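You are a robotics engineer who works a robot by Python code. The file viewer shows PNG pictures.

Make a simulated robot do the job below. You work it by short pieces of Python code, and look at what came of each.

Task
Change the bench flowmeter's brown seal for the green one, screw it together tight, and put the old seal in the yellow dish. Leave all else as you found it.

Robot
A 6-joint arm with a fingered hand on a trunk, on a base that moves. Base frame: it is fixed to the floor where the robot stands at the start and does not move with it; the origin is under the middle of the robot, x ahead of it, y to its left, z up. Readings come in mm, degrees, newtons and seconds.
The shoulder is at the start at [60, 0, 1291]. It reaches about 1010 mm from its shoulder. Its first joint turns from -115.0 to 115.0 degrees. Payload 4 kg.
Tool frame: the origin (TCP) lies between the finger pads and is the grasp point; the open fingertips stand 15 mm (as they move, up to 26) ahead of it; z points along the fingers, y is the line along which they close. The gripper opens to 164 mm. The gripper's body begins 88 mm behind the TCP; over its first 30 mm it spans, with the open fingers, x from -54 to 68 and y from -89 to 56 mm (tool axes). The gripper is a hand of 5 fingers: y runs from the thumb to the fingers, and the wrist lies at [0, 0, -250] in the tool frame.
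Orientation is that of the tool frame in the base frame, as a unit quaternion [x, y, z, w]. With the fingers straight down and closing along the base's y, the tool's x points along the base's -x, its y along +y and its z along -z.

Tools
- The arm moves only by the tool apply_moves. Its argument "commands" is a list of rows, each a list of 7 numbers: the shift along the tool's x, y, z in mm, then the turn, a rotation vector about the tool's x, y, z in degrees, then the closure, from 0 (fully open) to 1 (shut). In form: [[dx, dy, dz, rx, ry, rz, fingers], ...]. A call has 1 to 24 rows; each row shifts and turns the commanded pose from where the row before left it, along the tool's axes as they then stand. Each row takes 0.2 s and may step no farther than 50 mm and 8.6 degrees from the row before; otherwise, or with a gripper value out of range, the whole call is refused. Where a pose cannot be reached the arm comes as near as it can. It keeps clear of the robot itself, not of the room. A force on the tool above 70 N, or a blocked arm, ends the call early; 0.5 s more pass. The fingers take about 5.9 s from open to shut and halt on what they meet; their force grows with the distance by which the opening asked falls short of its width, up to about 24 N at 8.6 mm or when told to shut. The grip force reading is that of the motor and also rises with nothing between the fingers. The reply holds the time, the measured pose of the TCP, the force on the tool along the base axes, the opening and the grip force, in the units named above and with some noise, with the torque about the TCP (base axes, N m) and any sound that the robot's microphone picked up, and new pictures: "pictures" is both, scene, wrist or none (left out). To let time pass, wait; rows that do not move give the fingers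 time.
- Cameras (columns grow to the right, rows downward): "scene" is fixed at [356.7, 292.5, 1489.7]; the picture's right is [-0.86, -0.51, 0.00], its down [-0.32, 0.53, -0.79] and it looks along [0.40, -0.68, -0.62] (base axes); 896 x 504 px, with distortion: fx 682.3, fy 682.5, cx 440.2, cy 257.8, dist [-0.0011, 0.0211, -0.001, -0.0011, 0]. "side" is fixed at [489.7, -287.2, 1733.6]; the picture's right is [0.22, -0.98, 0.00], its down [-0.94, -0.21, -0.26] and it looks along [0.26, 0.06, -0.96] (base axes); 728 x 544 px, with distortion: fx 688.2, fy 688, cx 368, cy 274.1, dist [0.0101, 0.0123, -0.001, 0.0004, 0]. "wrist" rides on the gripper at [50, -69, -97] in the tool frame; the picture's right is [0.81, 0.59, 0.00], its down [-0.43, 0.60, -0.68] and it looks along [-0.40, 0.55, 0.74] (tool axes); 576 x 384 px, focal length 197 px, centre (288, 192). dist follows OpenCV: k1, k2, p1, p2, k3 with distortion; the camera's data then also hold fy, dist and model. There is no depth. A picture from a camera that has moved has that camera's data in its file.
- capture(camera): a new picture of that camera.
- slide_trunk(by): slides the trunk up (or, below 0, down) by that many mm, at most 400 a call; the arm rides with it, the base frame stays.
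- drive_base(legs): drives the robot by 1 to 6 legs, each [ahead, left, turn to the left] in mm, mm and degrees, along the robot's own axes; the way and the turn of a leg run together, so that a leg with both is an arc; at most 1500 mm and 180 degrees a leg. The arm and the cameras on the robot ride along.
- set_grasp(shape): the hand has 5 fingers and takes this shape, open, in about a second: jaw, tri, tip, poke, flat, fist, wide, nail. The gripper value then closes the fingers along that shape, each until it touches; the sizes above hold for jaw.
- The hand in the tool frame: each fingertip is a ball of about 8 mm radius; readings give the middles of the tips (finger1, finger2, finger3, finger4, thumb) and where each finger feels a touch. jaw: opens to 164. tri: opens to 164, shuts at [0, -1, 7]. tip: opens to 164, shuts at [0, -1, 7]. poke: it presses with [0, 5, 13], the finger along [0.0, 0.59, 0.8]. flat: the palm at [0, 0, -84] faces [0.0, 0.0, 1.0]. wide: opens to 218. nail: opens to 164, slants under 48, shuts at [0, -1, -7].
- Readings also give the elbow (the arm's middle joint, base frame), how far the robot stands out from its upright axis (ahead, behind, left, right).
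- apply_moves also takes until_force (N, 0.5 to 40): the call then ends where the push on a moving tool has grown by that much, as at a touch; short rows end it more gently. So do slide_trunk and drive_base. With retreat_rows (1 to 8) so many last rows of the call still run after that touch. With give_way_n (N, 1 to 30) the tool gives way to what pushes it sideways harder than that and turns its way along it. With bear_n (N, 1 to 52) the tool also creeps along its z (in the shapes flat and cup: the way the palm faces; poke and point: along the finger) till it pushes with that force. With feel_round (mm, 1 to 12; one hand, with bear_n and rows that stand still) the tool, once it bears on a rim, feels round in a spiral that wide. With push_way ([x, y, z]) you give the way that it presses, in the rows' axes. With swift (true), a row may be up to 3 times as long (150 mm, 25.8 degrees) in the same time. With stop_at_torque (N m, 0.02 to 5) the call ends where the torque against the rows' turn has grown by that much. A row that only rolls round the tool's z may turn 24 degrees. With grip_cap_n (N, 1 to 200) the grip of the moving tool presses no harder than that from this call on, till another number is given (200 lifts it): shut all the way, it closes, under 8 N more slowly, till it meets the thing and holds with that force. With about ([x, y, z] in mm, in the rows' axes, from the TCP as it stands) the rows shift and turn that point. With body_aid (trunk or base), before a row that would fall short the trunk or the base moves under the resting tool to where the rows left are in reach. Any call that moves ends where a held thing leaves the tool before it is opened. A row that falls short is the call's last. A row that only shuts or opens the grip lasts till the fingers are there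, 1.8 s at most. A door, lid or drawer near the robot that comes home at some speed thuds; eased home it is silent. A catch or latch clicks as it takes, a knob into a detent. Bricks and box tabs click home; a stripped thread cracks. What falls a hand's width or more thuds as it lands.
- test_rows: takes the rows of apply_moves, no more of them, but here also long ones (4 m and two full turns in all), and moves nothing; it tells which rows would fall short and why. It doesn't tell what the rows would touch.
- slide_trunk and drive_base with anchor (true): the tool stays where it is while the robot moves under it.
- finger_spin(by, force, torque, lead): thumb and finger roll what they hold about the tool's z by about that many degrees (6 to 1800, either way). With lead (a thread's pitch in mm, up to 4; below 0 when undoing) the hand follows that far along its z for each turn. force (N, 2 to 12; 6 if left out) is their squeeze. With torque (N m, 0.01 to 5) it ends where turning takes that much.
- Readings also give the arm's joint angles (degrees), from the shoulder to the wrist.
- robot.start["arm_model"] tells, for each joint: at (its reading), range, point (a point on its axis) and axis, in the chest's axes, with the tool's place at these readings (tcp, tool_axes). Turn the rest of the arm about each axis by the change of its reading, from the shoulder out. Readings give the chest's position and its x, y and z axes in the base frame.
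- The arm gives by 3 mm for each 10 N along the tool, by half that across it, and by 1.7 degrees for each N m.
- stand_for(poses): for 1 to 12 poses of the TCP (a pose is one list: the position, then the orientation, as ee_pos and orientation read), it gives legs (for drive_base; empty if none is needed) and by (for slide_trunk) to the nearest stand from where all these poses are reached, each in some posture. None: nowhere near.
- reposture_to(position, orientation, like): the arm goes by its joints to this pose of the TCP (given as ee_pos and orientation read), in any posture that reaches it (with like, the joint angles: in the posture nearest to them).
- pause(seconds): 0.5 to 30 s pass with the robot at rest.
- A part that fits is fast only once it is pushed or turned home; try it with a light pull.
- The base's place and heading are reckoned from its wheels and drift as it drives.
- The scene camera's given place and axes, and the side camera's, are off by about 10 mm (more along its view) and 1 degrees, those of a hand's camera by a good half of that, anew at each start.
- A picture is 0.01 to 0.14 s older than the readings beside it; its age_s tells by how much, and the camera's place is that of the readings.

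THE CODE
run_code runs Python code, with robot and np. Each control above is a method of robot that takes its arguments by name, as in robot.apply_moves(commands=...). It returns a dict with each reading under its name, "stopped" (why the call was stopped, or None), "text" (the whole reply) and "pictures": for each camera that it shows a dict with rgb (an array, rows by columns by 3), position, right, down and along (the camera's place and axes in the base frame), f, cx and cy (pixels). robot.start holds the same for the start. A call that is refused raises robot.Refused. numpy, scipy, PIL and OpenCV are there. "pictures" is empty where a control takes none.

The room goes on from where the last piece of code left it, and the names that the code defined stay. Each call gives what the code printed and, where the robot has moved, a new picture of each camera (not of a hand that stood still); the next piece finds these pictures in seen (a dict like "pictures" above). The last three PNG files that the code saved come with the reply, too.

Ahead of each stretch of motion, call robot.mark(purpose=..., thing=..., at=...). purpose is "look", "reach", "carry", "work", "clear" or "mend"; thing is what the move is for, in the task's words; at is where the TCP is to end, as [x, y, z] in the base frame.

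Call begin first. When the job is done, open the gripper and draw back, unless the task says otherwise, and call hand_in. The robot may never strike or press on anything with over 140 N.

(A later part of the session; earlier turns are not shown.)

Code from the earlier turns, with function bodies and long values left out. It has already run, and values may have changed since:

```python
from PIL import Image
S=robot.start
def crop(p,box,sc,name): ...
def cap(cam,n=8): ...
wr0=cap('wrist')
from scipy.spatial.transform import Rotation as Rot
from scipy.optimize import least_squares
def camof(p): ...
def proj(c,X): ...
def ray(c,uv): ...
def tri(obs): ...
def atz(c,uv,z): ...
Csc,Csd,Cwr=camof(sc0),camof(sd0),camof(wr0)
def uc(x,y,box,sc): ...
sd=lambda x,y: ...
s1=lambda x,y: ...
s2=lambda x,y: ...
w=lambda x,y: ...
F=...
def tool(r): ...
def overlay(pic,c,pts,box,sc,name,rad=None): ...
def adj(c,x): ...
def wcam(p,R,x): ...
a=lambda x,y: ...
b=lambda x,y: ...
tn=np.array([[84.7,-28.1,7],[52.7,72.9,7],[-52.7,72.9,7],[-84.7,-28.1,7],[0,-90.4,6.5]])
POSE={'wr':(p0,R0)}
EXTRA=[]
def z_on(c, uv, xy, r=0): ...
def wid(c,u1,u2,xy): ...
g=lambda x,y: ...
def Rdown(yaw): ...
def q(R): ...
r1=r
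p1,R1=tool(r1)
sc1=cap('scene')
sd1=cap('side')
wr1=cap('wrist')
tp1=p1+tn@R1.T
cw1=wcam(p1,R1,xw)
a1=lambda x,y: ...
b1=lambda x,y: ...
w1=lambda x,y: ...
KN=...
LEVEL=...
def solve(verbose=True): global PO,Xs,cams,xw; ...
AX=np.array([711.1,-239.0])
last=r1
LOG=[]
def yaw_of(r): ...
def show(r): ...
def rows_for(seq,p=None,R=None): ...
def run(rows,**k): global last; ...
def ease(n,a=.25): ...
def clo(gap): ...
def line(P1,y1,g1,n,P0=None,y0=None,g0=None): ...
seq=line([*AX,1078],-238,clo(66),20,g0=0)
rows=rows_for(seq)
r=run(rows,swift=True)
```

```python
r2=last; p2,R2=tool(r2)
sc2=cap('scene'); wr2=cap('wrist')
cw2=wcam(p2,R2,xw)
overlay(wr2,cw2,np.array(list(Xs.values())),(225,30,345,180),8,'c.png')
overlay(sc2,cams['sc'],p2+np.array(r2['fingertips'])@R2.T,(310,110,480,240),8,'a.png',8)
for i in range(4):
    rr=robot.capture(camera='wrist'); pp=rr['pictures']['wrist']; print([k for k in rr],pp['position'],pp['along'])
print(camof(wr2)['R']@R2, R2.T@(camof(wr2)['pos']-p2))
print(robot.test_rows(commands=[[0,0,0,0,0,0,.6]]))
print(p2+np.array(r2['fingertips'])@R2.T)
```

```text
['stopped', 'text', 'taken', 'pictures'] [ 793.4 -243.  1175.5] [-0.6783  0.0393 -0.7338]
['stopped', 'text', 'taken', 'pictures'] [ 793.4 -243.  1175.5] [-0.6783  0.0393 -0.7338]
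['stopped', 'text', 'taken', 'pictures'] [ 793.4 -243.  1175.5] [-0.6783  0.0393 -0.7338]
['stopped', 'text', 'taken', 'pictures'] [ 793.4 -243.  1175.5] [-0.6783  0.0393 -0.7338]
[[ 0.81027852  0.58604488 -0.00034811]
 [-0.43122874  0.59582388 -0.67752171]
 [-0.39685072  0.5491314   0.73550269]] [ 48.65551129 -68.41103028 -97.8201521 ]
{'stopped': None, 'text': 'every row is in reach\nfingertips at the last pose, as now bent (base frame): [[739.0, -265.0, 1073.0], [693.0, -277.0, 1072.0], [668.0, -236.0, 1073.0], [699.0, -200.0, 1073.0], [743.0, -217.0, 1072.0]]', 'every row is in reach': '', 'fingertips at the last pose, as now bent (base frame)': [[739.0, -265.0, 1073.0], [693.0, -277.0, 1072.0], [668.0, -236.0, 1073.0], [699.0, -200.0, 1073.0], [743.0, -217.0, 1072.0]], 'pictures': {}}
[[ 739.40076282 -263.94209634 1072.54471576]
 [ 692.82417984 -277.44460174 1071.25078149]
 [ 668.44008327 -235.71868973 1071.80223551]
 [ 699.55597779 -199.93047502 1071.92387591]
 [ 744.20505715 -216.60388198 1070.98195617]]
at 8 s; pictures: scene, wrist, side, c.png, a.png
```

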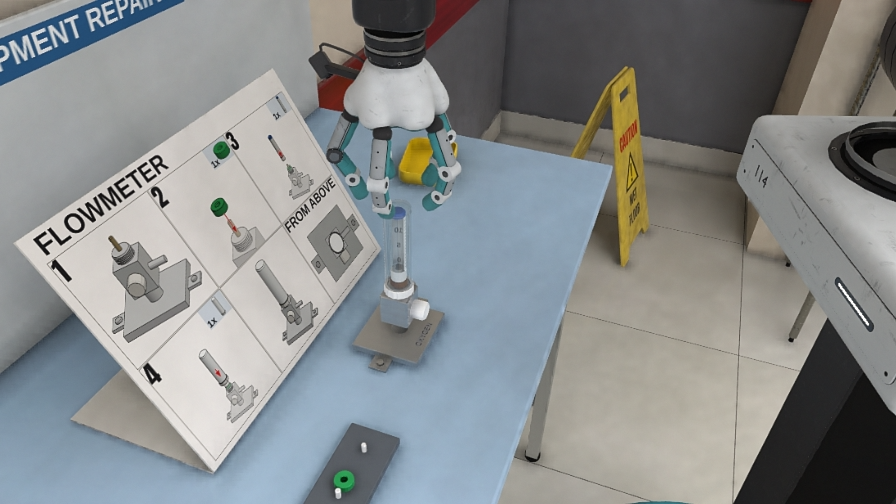

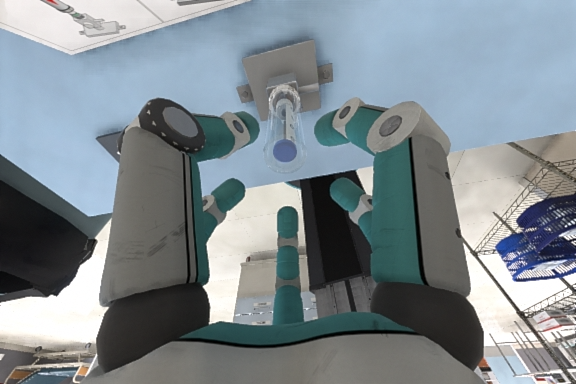

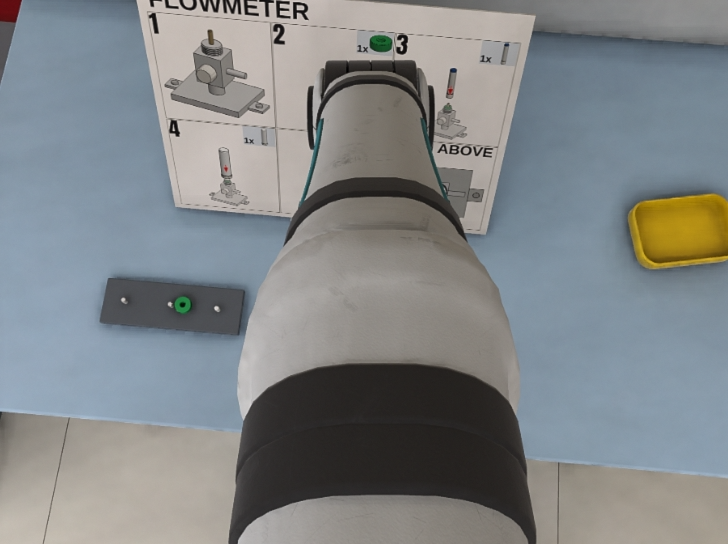

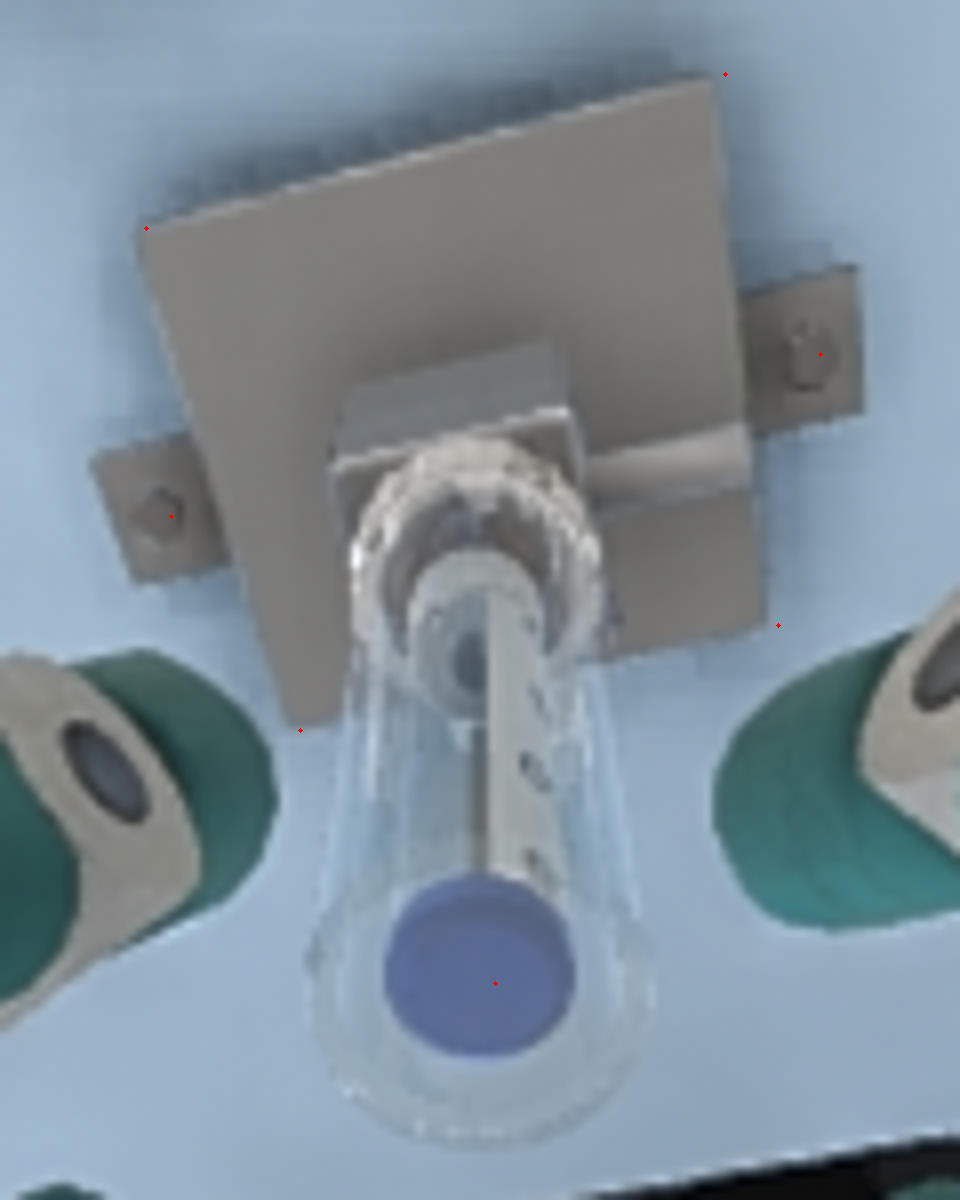

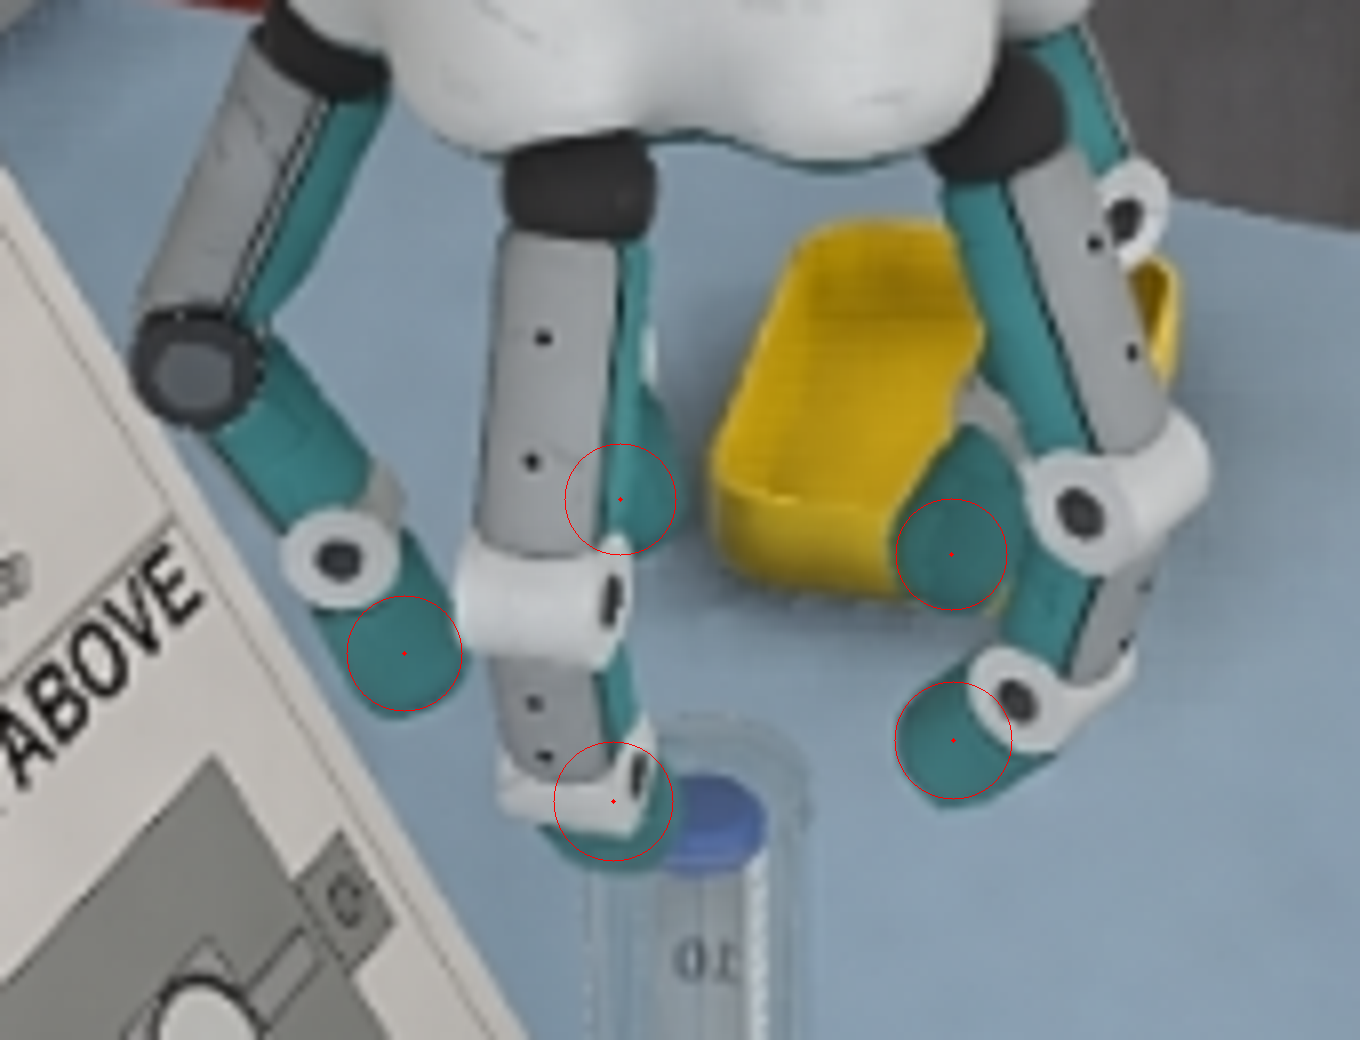

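```python
c36,s36=np.cos(np.radians(36)),np.sin(np.radians(36))
el=np.arcsin(0.7362)
Wm=dict(pos=np.array([85*s36,-85*c36,-97.4]),R=np.array([[c36,s36,0],[-s36*np.sin(el),c36*np.sin(el),-np.cos(el)],[-s36*np.cos(el),c36*np.cos(el),np.sin(el)]]))
def tool_c(pic):
    c=camof(pic); R=c['R'].T@Wm['R']; return c['pos']-R@Wm['pos'],R
for pic,r_ in [(wr0,S),(wr1,r1),(wr2,r2)]:
    p,R=tool_c(pic); print(p.round(1),R[:,2].round(4),tool(r_)[0],tool(r_)[1][:,2].round(4))
POSE={'wr':tool_c(wr0),'w1':tool_c(wr1),'w2':tool_c(wr2)}
w2=lambda x,y: uc(x,y,(225,30),8)
for n,uv in dict(blue=(480,975),plate_fr=(768,622),plate_fl=(290,729),plate_bl=(137,230),plate_br=(712,79),bolt_l=(160,517),bolt_r=(809,356)).items(): F[n]['w2']=w2(*uv)
solve()
```

```text
[ 440.  -222.8 1101.7] [-0.0003 -0.0006 -1.    ] [ 440.6 -223.5 1101.4] [-0.002  0.    -1.   ]
[ 684.2 -357.2 1101.9] [-0.0022  0.0009 -1.    ] [ 685.5 -357.8 1101.2] [-0.0024  0.0014 -1.    ]
[ 708.2 -238.1 1078.4] [-0.004  -0.0055 -1.    ] [ 709.3 -238.8 1077.9] [-0.0029 -0.0053 -1.    ]
cost 28.011171255174013 [[-11.46  10.24   5.61  -0.08  -1.96   0.19]
 [ -1.51  -5.99  16.12  -0.46  -0.12   0.87]
 [ -0.34   2.46   1.01   0.19  -0.48  -0.36]
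 [  4.18   0.99   0.51   0.06   0.03  -0.21]
 [  0.09   0.17  -0.28   0.02  -0.     0.  ]
 [ -0.14  -0.21   0.22  -0.01  -0.01   0.01]]
blue [ 709.4 -237.5 1043.5] [0.6 0.5 0.8] {'sd': [-0.0, -0.3], 'sc': [0.0, 0.1], 'w1': [-0.0, -0.1], 'w2': [0.1, 0.1]}
plate_fl [ 659.  -196.   862.2] [0.6 0.6 1.3] {'sd': [-0.3, -0.1], 'sc': [-0.1, -0.1], 'wr': [-0.2, -0.5], 'w1': [0.1, 0.2], 'w2': [0.1, 0.1]}
plate_bl [ 745.6 -183.5  862.2] [0.8 0.7 1.3] {'sd': [-0.1, 0.2], 'sc': [-0.1, -0.4], 'wr': [0.1, -0.3], 'w2': [-0.1, -0.1]}
plate_fr [ 673.6 -292.3  862.2] [0.6 0.5 1.3] {'sd': [0.0, -0.2], 'sc': [0.1, 0.2], 'w1': [-0.2, -0.1], 'w2': [-0.0, 0.2]}
bolt_l [ 700.1 -177.5  859.4] [0.7 0.7 1.4] {'sd': [0.3, -0.1], 'sc': [0.1, 0.2], 'wr': [0.3, 0.4], 'w2': [0.1, 0.0]}
rest_br [675.6 -82.9 861.3] [0.9 0.9 1.3] {'sd': [-0.1, -0.1], 'sc': [0.1, 0.2], 'wr': [-0.3, -0.2], 'w1': [-0.0, -0.0]}
rest_fr [618.3 -91.9 861.2] [0.9 0.9 1.3] {'sd': [-0.5, -0.2], 'sc': [0.3, -0.1], 'wr': [-0.3, 0.1], 'w1': [-0.1, -0.2]}
pegR [642.4 -58.2 873. ] [0.9 1.  1.3] {'sd': [0.0, 0.1], 'sc': [-0.1, -0.1], 'wr': [0.1, 0.0], 'w1': [0.0, 0.1]}
pegM [633.8   0.3 873. ] [1.1 1.2 1.3] {'sd': [0.3, 0.1], 'sc': [-0.1, 0.2], 'wr': [0.0, 0.2]}
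green [637.1 -14.6 870.5] [1.1 1.1 1.4] {'sd': [0.1, 0.1], 'sc': [-0.1, -0.0], 'wr': [0.0, 0.0], 'w1': [0.1, 0.0]}
pegL [625.   58.9 873. ] [1.3 1.4 1.3] {'sd': [0.0, -0.0], 'wr': [0.0, 0.2], 'w1': [0.2, -0.0]}
rest_bl [649.5  92.  861.3] [1.4 1.6 1.4] {'sd': [0.0, -0.0], 'wr': [0.1, -0.2], 'w1': [-0.1, 0.1]}
rest_fl [592.2  82.7 861.3] [1.4 1.6 1.4] {'sd': [0.0, 0.0], 'wr': [0.1, 0.2], 'w1': [-0.1, -0.1]}
plate_br [ 759.6 -279.1  862.2] [0.7 0.7 1.3] {'sd': [-0.1, 0.0], 'w1': [0.2, -0.2], 'w2': [0.0, -0.2]}
bolt_r [ 718.9 -297.6  859.4] [0.6 0.6 1.4] {'sd': [0.2, 0.3], 'w1': [-0.1, 0.4], 'w2': [-0.0, -0.1]}
[('sc', [-0.9, 0.1]), ('sc', [-0.5, 0.0]), ('sc', [-0.3, -0.2]), ('sc', [0.6, 0.4]), ('sc', [0.1, -0.4]), ('sd', [0.1, 1.3]), ('sd', [-0.0, 0.2]), ('sd', [1.1, 1.1]), ('wr', [-0.4, -1.1]), ('sc', [-0.3, -0.1]), ('sc', [-0.3, 0.0]), ('sc', [0.3, -0.1]), ('sc', [0.7, -0.4]), ('sc', [-0.5, -0.7]), ('sd', [-0.4, 0.4]), ('sd', [0.5, 0.2])]
at 8 s; pictures: none, as the robot has not moved
```

```python
tool_r=lambda r:(np.array(r['ee_pos'],float),Rot.from_quat(r['orientation']).as_matrix())
def tool(r):
    if 'pc' not in r: r['pc']=tool_c(robot.capture(camera='wrist')['pictures']['wrist'])
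    return r['pc']
def circ(r,idx=range(5)):
    T_=np.array(r['fingertips'])[list(idx)]
    s=least_squares(lambda x:np.hypot(T_[:,0]-x[0],T_[:,1]-x[1])-x[2],[0,0,20.])
    p,R=tool(r); cW=p+R@np.array([s.x[0],s.x[1],T_[:,2].mean()])
    print('   circle tool',s.x.round(2),'res',s.fun.round(2),'tipz',T_[:,2],'world',cW.round(2)); return cW
def show(r):
    p,R=tool(r)
    print('t',r['t'],'p',p.round(1),'yaw %.1f'%yaw_of(r),'z',R[:2,2].round(4),'F',r['wrist_force'],'T',r['torque'],'gap',r['finger_gap'],'grip',r['grasp_force'],'j7',r['joint angles'][6],'stop:',r['stopped'])
    for key in r:
        if key not in S and key!='pc' and not key.startswith('joints allow'): print('  ',key,r[key])
def run(rows,**k):
    global last
    last=robot.apply_moves(commands=rows,**k); LOG.append(last); show(last); return last
AX=np.array([709.4,-237.6])
seq=line([*AX,1018],-238,clo(42),6,g0=clo(66))
run(rows_for(seq))
run([[0,0,0,0,0,0,1.0]]); circ(last); print(last['text'])
```

```text
t 9.2 p [ 709.6 -237.3 1019.3] yaw -238.4 z [0.0085 0.0016] F [0.6, -0.4, 0.1] T [0.03, 0.01, 0.0] gap 42.0 grip 0.0 j7 161.8 stop: None
t 10.7 p [ 709.9 -237.1 1018.7] yaw -238.4 z [0.0092 0.0026] F [0.7, 0.3, -0.5] T [0.02, -0.03, -0.05] gap 30.3 grip 16.8 j7 161.7 stop: None
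   mean force [0.16, 0.35, 0.23]
   touch [[16.6, -6.3, 5.9], [8.9, 12.3, 5.3], [-8.8, 12.2, 5.7], [-16.7, -6.3, 6.0], [-1.2, -18.1, 5.2]]
   circle tool [-0.35 -1.59 21.13] res [ 0.08 -0.14  0.14 -0.09  0.  ] tipz [5.6 5.1 5.5 6.1 6.3] world [ 711.08 -235.95 1013.03]
t: 10.7
ee_pos: [710.0, -238.6, 1018.4]
orientation: [0.874, -0.486, 0.003, -0.003]
wrist_force: [0.7, 0.3, -0.5]
mean force: [0.16, 0.35, 0.23]
torque: [0.02, -0.03, -0.05]
finger_gap: 30.3
grasp_force: 16.8
shape: jaw
fingertips: [[20.1, -7.2, 5.6], [11.4, 15.8, 5.1], [-12.3, 16.0, 5.5], [-20.9, -6.1, 6.1], [0.7, -22.7, 6.3]]
touch: [[16.6, -6.3, 5.9], [8.9, 12.3, 5.3], [-8.8, 12.2, 5.7], [-16.7, -6.3, 6.0], [-1.2, -18.1, 5.2]]
joint angles: [16.3, 30.1, 0.0, 114.5, 0.0, 34.7, 161.7]
elbow: [448.2, -300.8, 1577.2]
joints allow a turn about the tool's z of: [10.0, -330.0]
trunk travel left (down, up): [-819.0, 171.0]
robot x, y, heading: [189.4, -379.9, 29.8]
stands out: [619.0, 322.0, 308.0, 308.0]
chest position: [191.5, -378.9, 1291.0]
chest axes: [[0.8685, 0.4956, -0.0017], [-0.4956, 0.8685, -0.0003], [0.0013, 0.0011, 1.0]]
at 11 s; pictures: scene, wrist, side
```

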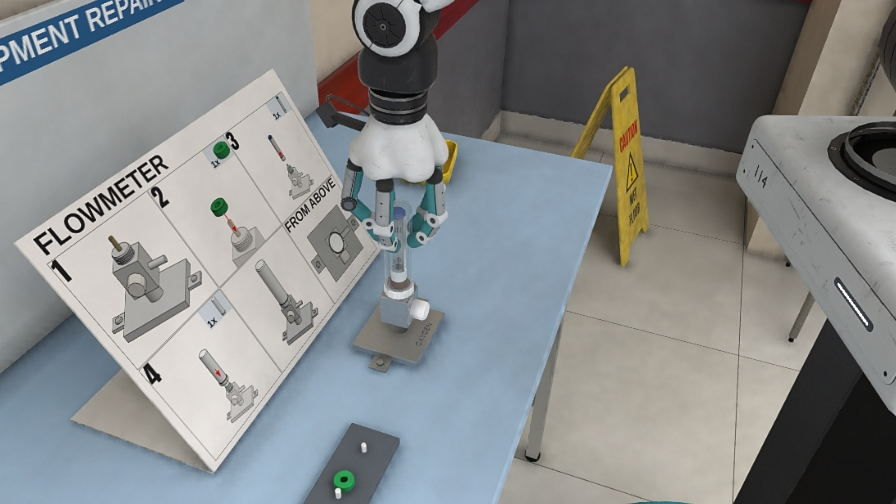

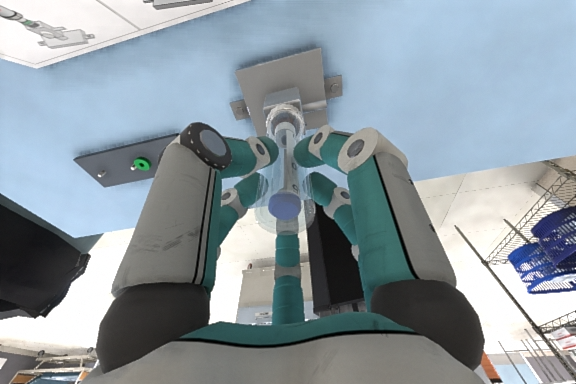

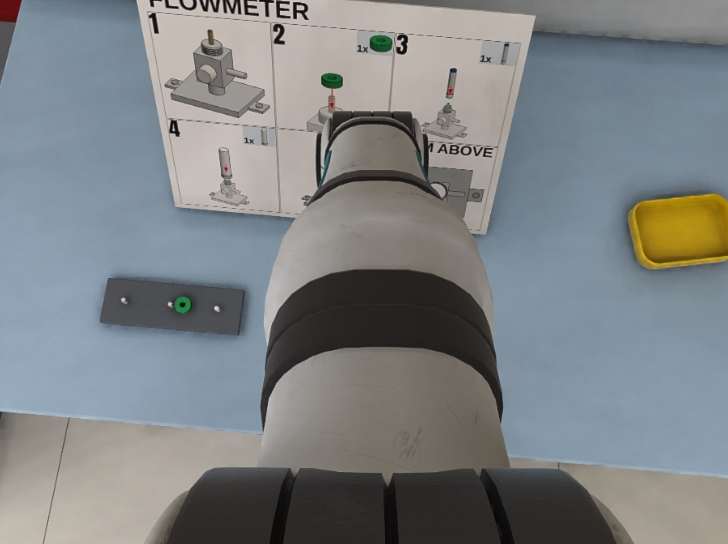

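```python
r3=last
KEY='fingertips at the last pose, as now bent (base frame)'
def tst(d): 
    return np.array(robot.test_rows(commands=[[float(d[0]),float(d[1]),float(d[2]),0,0,0,1.]])[KEY])
print(tst([0,0,0]).mean(0),tst([0,0,1000]).mean(0),tst([0,0,-1000]).mean(0),tst([1000,0,0]).mean(0))
wr3=cap('wrist'); sc3=cap('scene')
cw3=wcam(*tool(r3),xw)
overlay(wr3,cw3,np.array(list(Xs.values())),(215,40,360,250),6,'c.png')
```

```text
[ 710.8 -237.  1013. ] [ 716.  -233.6   13. ] [ 705.4 -240.6 2013. ] [ 1238.4 -1086.6  1012.6]
at 11 s; pictures: scene, wrist, side, c.png
```

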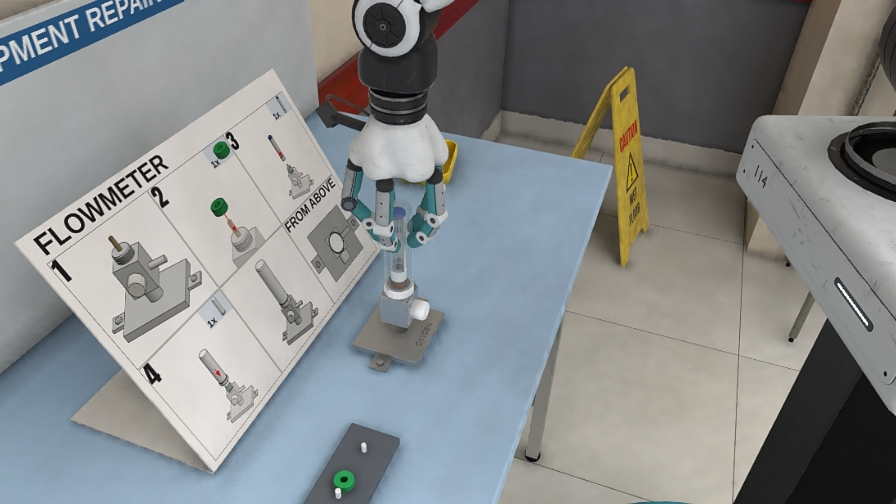

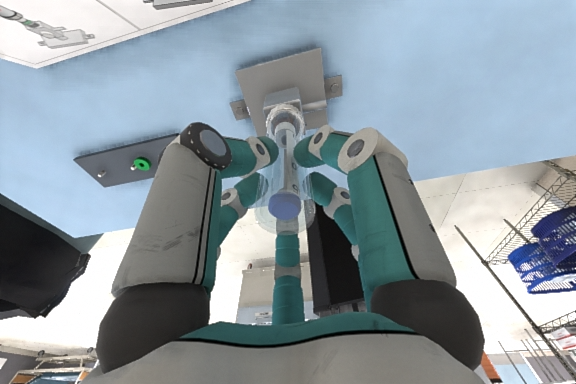

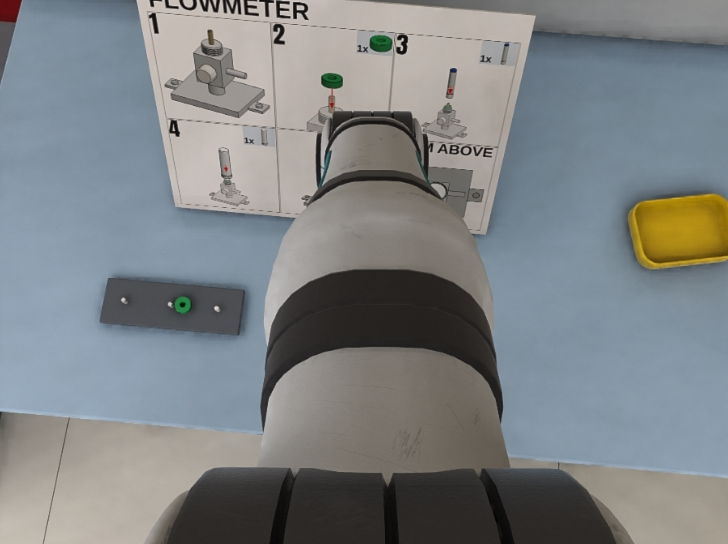

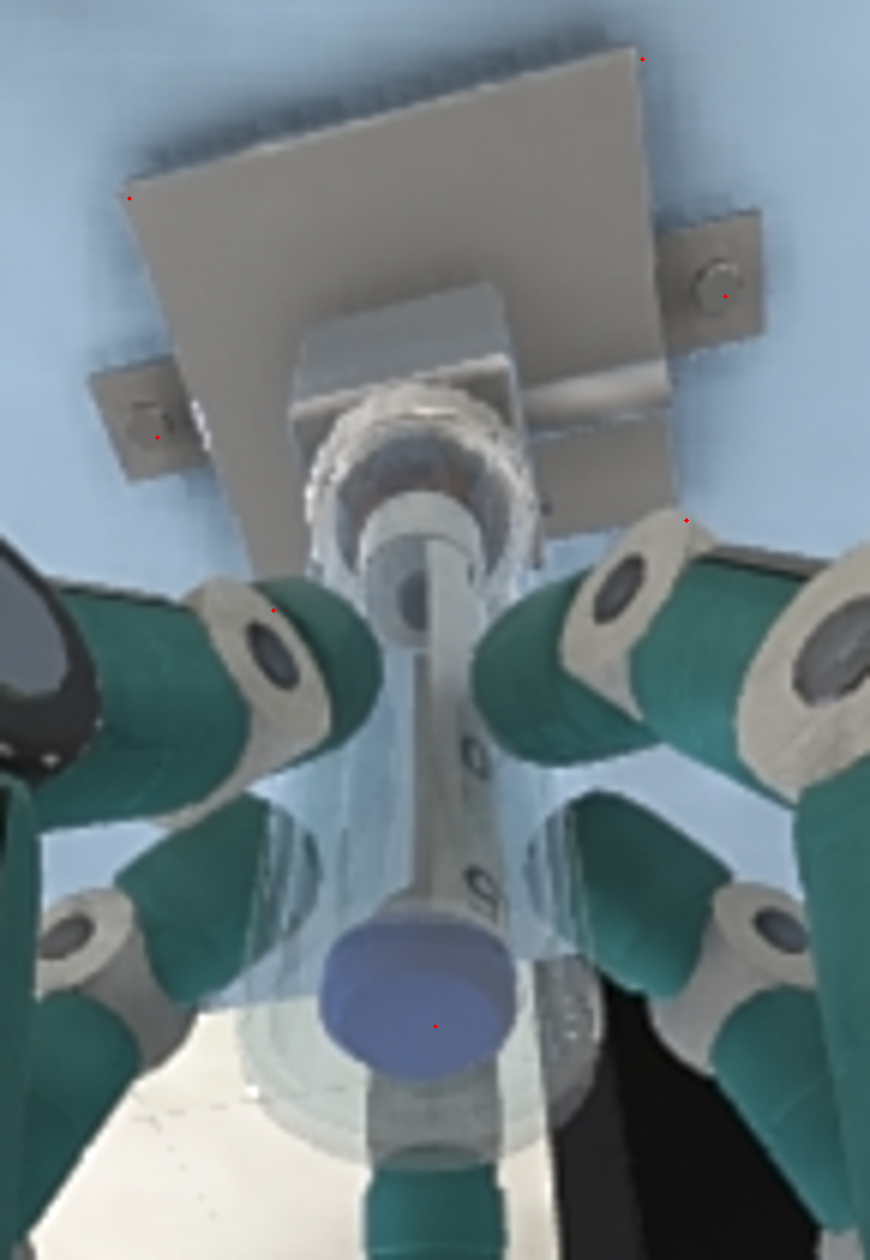

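```python
def cmd():
    def t(d,rz=0): return np.array(robot.test_rows(commands=[[float(d[0]),float(d[1]),float(d[2]),0,0,float(rz),1.]])[KEY]).mean(0)
    M=np.array([(t(1500*e)-t(-1500*e))/3000 for e in np.eye(3)]).T
    U,_,Vt=np.linalg.svd(M); R=U@Vt
    tz=np.array(last['fingertips'])[:,2].mean()
    p=np.mean([t([0,0,dz],rz)-R[:,2]*(dz+tz) for dz,rz in zip([0,.25,.5,.75],[-135,-45,45,135])],0)
    return p,R
pc,Rc=cmd(); print(pc,Rc[:,2])
def upright(Rc):
    w_=np.cross(Rc[:,2],[0,0,-1.]); return np.degrees(Rc.T@w_)
u=upright(Rc); print(u)
robot.mark(purpose='work',thing='flowmeter cover',at=[710,-237,1021])
rows=[[0,0,0,float(u[0]),float(u[1]),-6,1.]]+[[0,0,0,0,0,-8.5,1.]]*7
run(rows,about=[-0.2,-1.6,6],bear_n=2,push_way=[0,0,-1]); circ(last)
```

```text
[ 709.96818787 -237.92144138 1018.44487927] [ 0.00521938  0.00351786 -0.99998019]
[-0.36038407  0.01339014  0.        ]
t 12.8 p [ 711.5 -237.4 1019.4] yaw -172.8 z [-0.0008 -0.0015] F [1.2, 1.0, -2.2] T [0.04, -0.05, -0.03] gap 31.2 grip 20.5 j7 96.0 stop: None
   touch [[16.4, -5.8, 6.0], [9.2, 11.9, 5.7], [-8.3, 11.9, 6.1], [-16.7, -6.3, 5.7], [-0.2, -18.1, 5.2]]
   circle tool [ 0.1  -1.5  21.24] res [-0.2   0.4  -0.43  0.26 -0.03] tipz [6.4 6.1 6.  6.  6.3] world [ 711.37 -235.93 1013.28]
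at 13 s; pictures: scene, wrist, side
```

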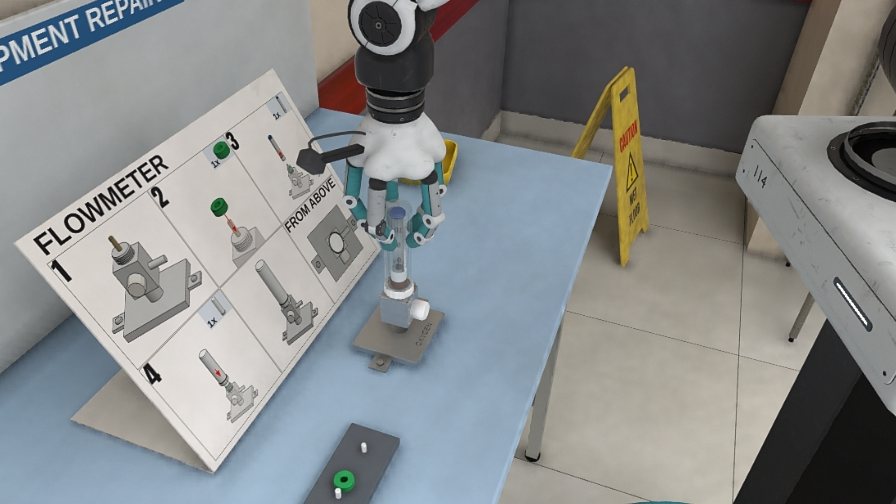

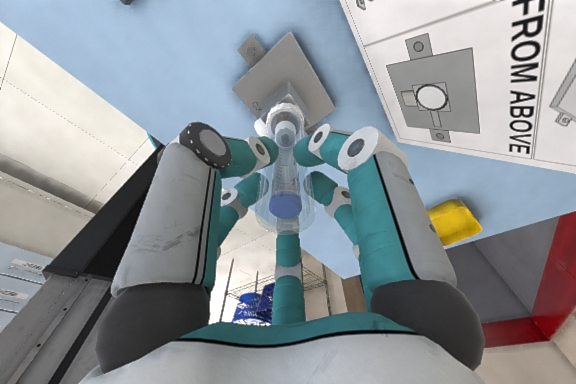

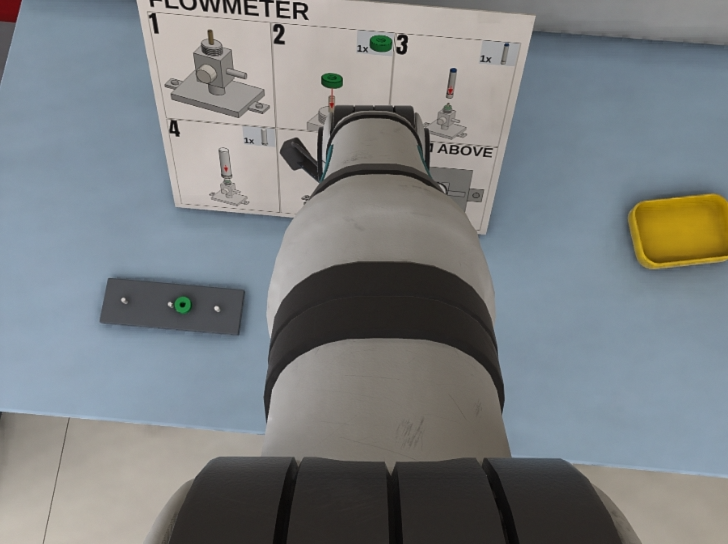

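```python
r4=last; wr4=cap('wrist')
rows=[[0,0,0,0,0,-16.25,1.]]*16
run(rows,about=[-0.1,-1.6,6],bear_n=2,push_way=[0,0,-1]); circ(last)
r5=last; wr5=cap('wrist'); sc5=cap('scene')
def side_by_side(pics,box,sc,name):
    ims=[Image.fromarray(p['rgb']).crop(box) for p in pics]; ims=[np.array(i.resize((int(i.width*sc),int(i.height*sc)),Image.LANCZOS)) for i in ims]
    Image.fromarray(np.hstack(ims)).save(name)
side_by_side([sc3,sc5],(370,250,440,330),10,'a.png')
```

```text
t 16.6 p [ 709.9 -236.4 1020. ] yaw 87.4 z [ 0.    -0.002] F [-0.7, 0.6, -1.0] T [0.0, -0.07, 0.0] gap 30.8 grip 21.5 j7 -163.6 stop: None
   touch [[15.4, -5.8, 6.2], [11.0, 11.9, 5.8], [-9.0, 11.9, 6.0], [-15.4, -6.2, 6.5], [-0.8, -19.3, 5.8]]
   circle tool [-0.21 -1.69 21.47] res [ 0.01  0.5  -0.8   0.74 -0.44] tipz [6.5 6.1 5.7 5.8 6.3] world [ 711.57 -236.24 1013.92]
at 17 s; pictures: scene, wrist, side, a.png
```

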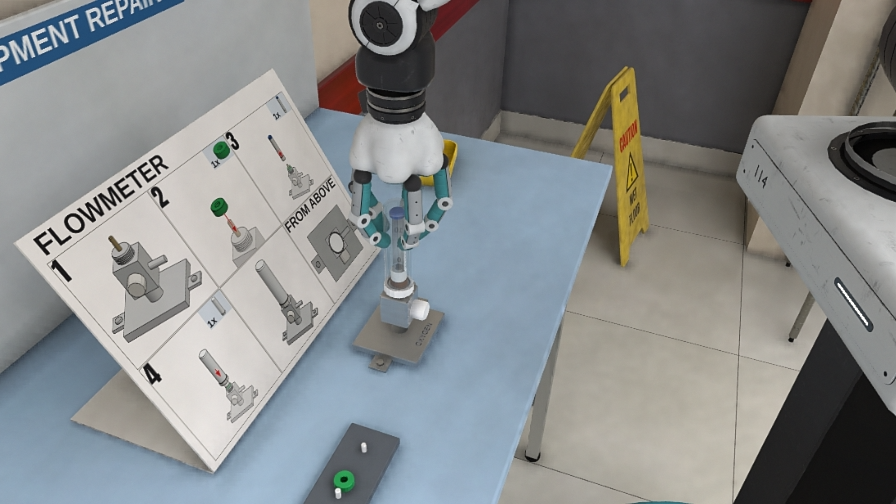

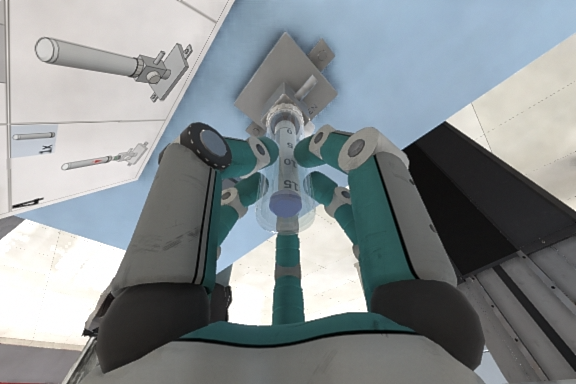

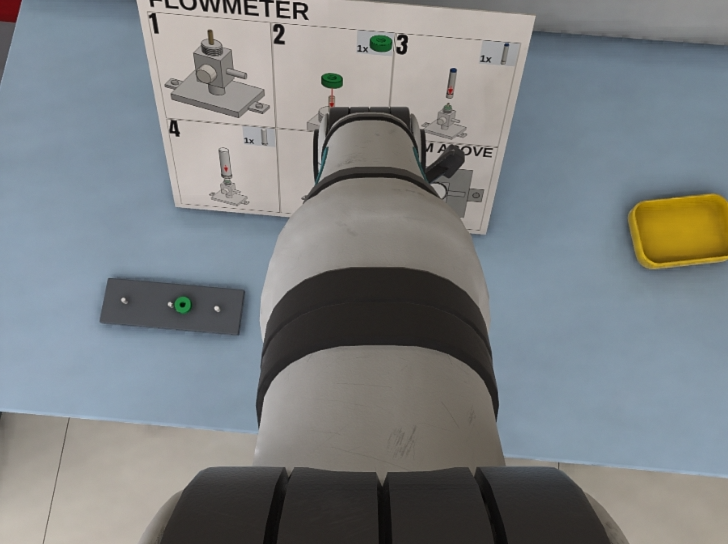

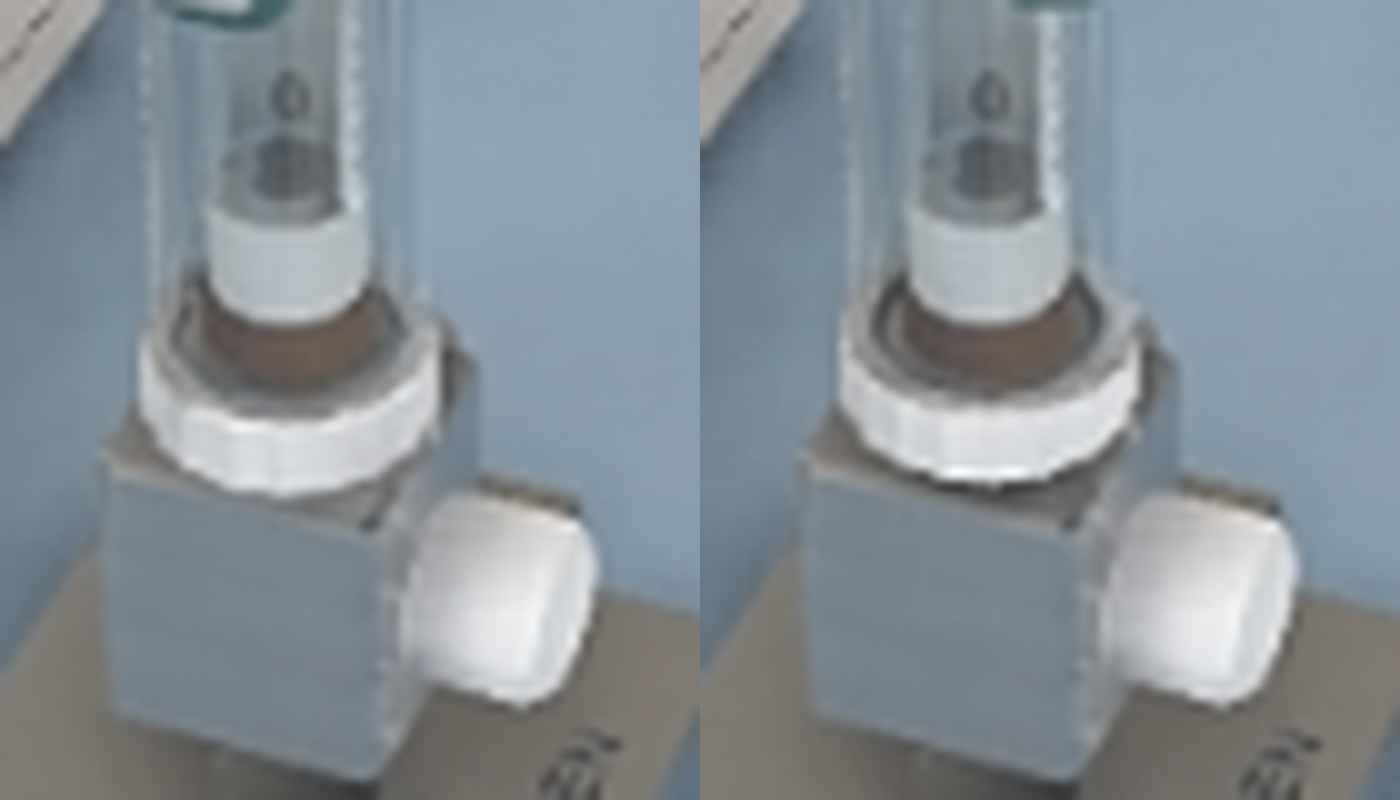

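```python
AB=[-0.1,-1.6,6]
go=clo(46)
rows=[[0,0,0,0,0,0,go]]+[[0,0,0,0,0,325/14,go]]*14+[[0,0,0,0,0,0,1.]]
run(rows,about=AB); circ(last)
rows=[[0,0,0,0,0,-18,1.]]*9
run(rows,about=AB,bear_n=3,push_way=[0,0,-1]); circ(last)
```

```text
t 22.5 p [ 711.2 -235.4 1019.9] yaw -237.5 z [-0.0007  0.0028] F [2.9, 0.1, -1.1] T [0.02, 0.0, -0.02] gap 29.4 grip 24.4 j7 161.0 stop: None
   touch [[15.4, -5.3, 6.3], [9.2, 13.2, 5.4], [-8.5, 13.1, 5.9], [-16.2, -5.6, 7.8], [-0.6, -17.7, 7.1]]
   circle tool [ 0.2  -0.45 21.31] res [-0.87  1.05 -0.81  0.28  0.34] tipz [5.6 5.6 5.5 6.7 6.3] world [ 711.68 -235.29 1013.93]
t 25.0 p [ 711.6 -235.  1022.6] yaw -75.7 z [-0.0005 -0.003 ] F [-1.9, -0.4, -2.4] T [-0.03, 0.02, -0.01] gap 29.4 grip 23.7 j7 -0.6 stop: None
   touch [[16.0, -5.3, 5.9], [9.4, 14.1, 5.0], [-9.4, 13.2, 5.9], [-16.2, -6.5, 7.0], [-1.0, -18.6, 6.4]]
   circle tool [-0.05 -0.3  21.31] res [-0.6   0.49 -0.18 -0.2   0.49] tipz [5.6 5.6 6.7 7.7 6.3] world [ 711.35 -235.14 1016.17]
at 25 s; pictures: scene, wrist, side
```

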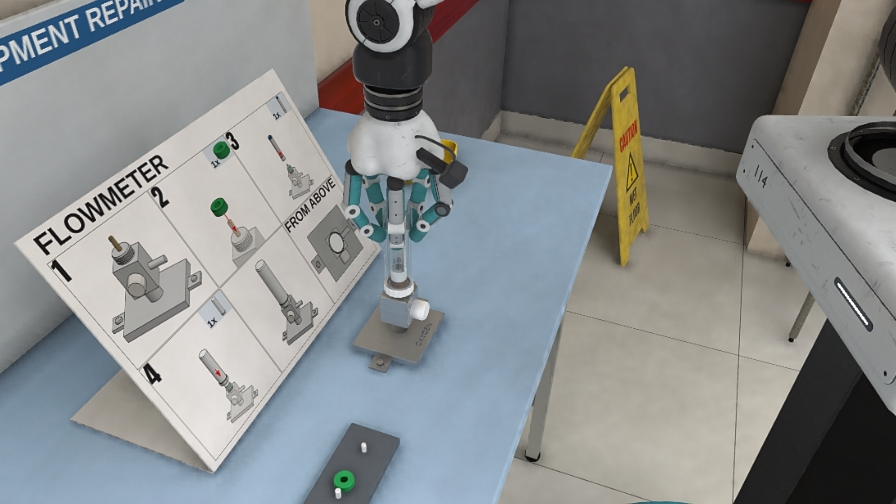

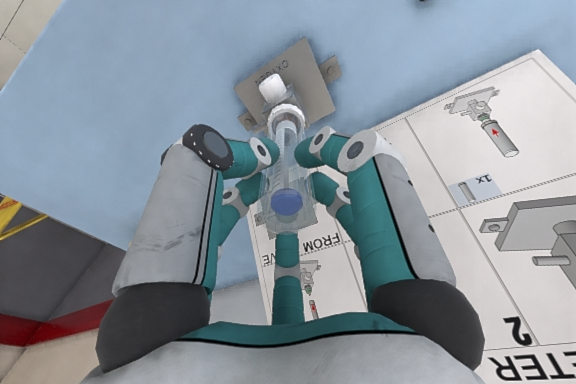

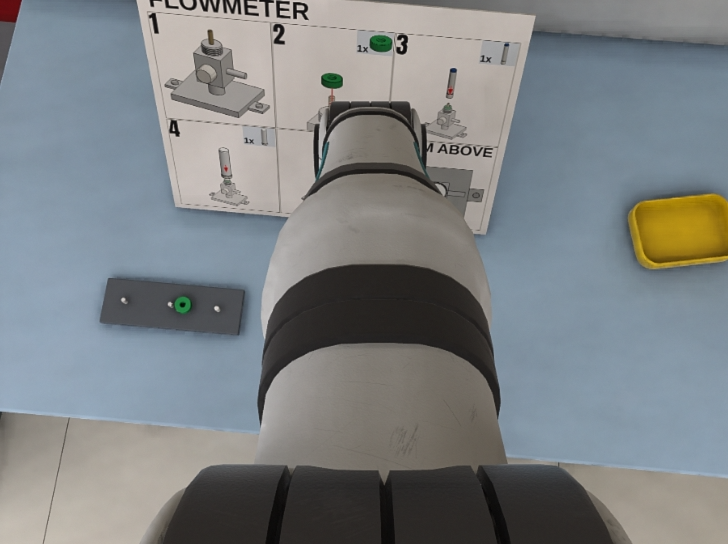

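```python
r6=last; wr6=cap('wrist'); sc6=cap('scene'); print(cmd())
AB=[0,-0.7,6]
rows=[[0,-0.7,0,0,0,-8,1.]]+[[0,0,0,0,0,-19.25,1.]]*8
run(rows,about=AB,bear_n=3,push_way=[0,0,-1]); circ(last)
r7=last; wr7=cap('wrist'); sc7=cap('scene'); print(cmd())
side_by_side([sc3,sc5,sc6,sc7],(378,260,422,310),9,'a.png')
```

```text
(array([ 712.39926954, -236.89845924, 1025.25499978]), array([[-0.24883646,  0.96854551,  0.00010814],
       [ 0.96854548,  0.24883648, -0.00022809],
       [-0.00024783,  0.00004798, -0.99999997]]))
t 27.7 p [ 710.3 -236.  1022.7] yaw 86.4 z [ 0.001  -0.0022] F [-0.7, -0.7, -0.7] T [0.05, -0.05, -0.01] gap 29.4 grip 24.0 j7 -162.4 stop: None
   touch [[15.3, -5.9, 5.8], [9.9, 12.7, 5.4], [-8.8, 13.1, 6.3], [-15.8, -5.1, 7.1], [-1.6, -18.6, 6.0]]
   circle tool [-0.16 -0.8  20.97] res [-0.17 -0.07  0.3  -0.38  0.33] tipz [5.7 4.4 5.5 7.2 6.3] world [ 711.14 -235.91 1016.9 ]
(array([ 710.44841458, -237.14787256, 1024.69499943]), array([[-0.06249454, -0.99804527,  0.00025592],
       [-0.99804525,  0.06249445, -0.00034341],
       [ 0.00032675, -0.00027688, -0.99999991]]))
at 28 s; pictures: scene, wrist, side, a.png
```

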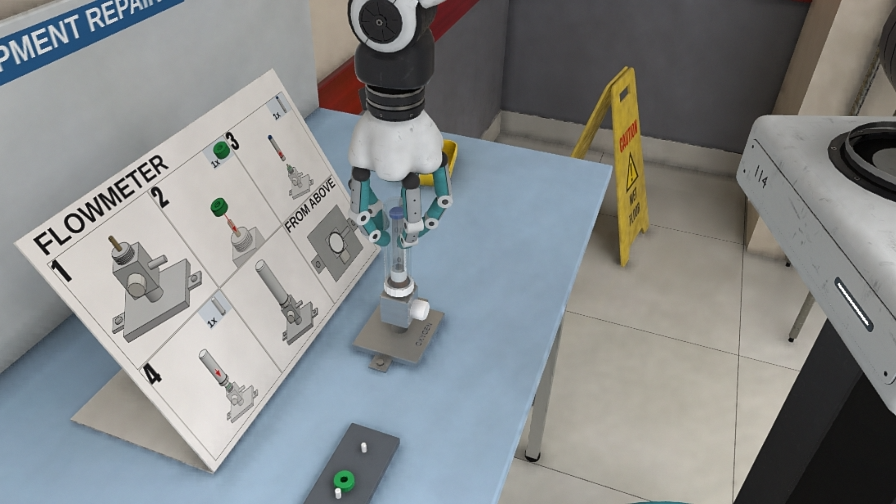

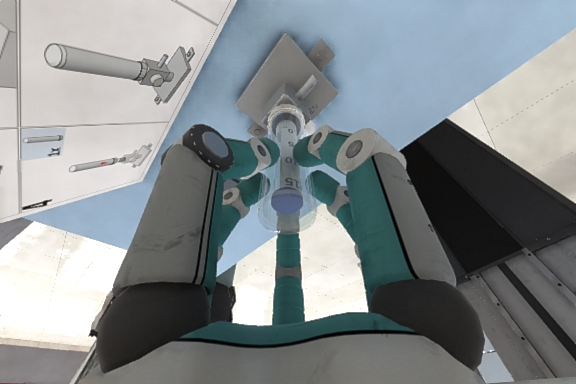

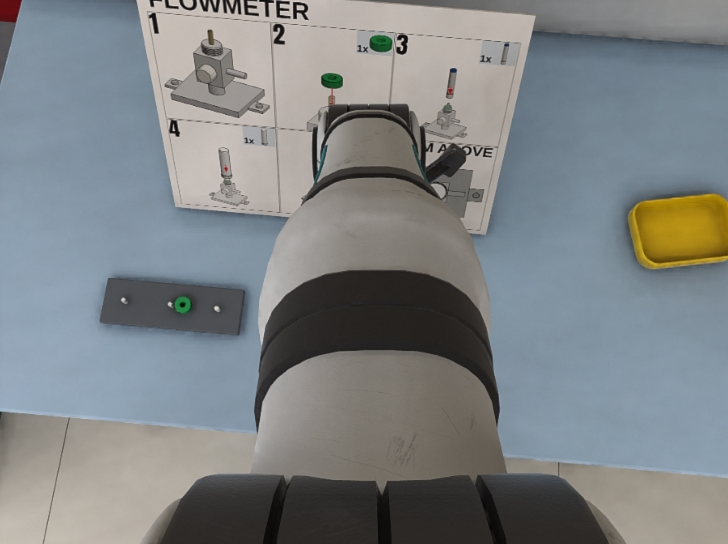

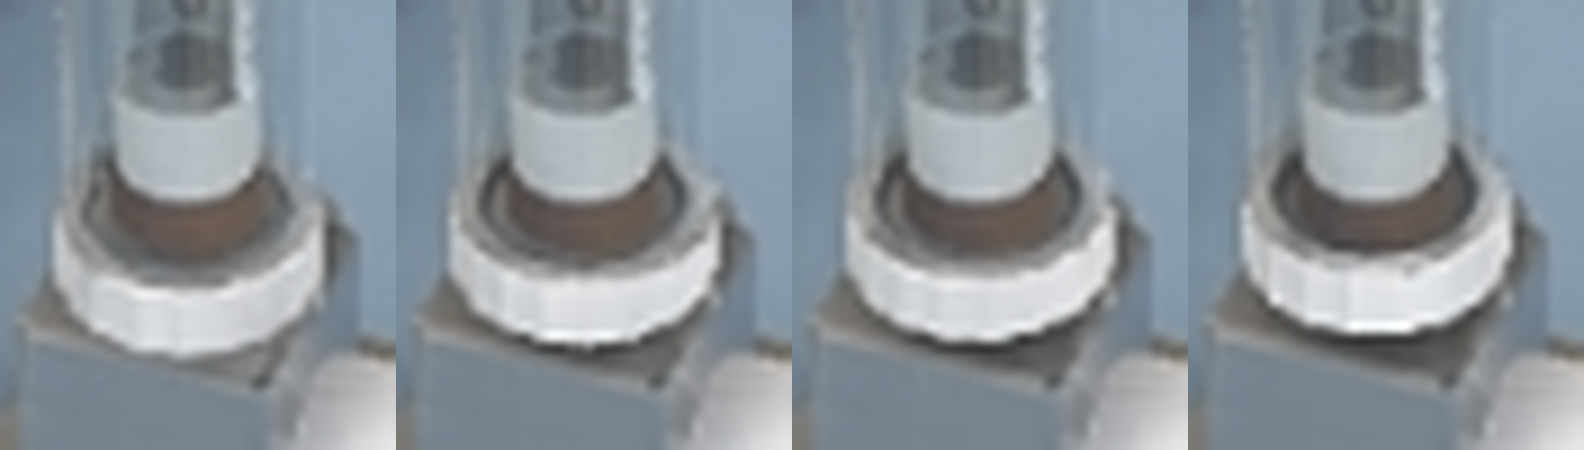

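```python
rows=[[0,0,0,0,0,0,go]]+[[0,0,0,0,0,324/14,go]]*14+[[0,0,0,0,0,0,1.]]
run(rows,about=AB); circ(last); print(cmd()[0])
rows=[[0,0,0,0,0,-18,1.]]*9
run(rows,about=AB,bear_n=3,push_way=[0,0,-1]); circ(last); print(cmd()[0])
r8=last; wr8=cap('wrist'); sc8=cap('scene')
side_by_side([sc3,sc5,sc7,sc8],(378,260,422,310),9,'a.png')
```

```text
t 34.3 p [ 710.6 -235.6 1024.3] yaw -237.6 z [-0.0058  0.0008] F [-1.8, 1.7, -1.1] T [0.01, -0.02, 0.01] gap 30.3 grip 23.7 j7 161.0 stop: None
   touch [[16.2, -6.3, 5.7], [9.9, 14.2, 6.4], [-10.4, 12.7, 5.8], [-14.9, -4.7, 5.2], [1.3, -16.9, 5.5]]
   circle tool [ 1.08 -0.49 21.15] res [-0.53  0.39 -0.09 -0.26  0.5 ] tipz [6.2 7.1 5.7 4.6 6.3] world [ 711.56 -236.25 1018.31]
[ 710.29921986 -237.69804707 1025.05499965]
t 36.9 p [ 710.9 -236.1 1024.1] yaw -75.5 z [-0.0003 -0.0076] F [-2.5, -1.9, -2.9] T [0.02, -0.06, -0.02] gap 30.3 grip 23.7 j7 -0.6 stop: None
   touch [[15.8, -6.0, 6.2], [9.9, 14.7, 5.9], [-9.1, 12.7, 5.8], [-14.7, -5.6, 4.8], [0.8, -17.7, 5.9]]
   circle tool [ 0.65 -0.64 21.37] res [-0.4   0.53 -0.47  0.24  0.11] tipz [6.2 7.1 5.7 5.8 6.3] world [ 710.1 -235.7 1017.9]
[ 711.74906628 -236.74827612 1027.29499971]
at 37 s; pictures: scene, wrist, side, a.png
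```

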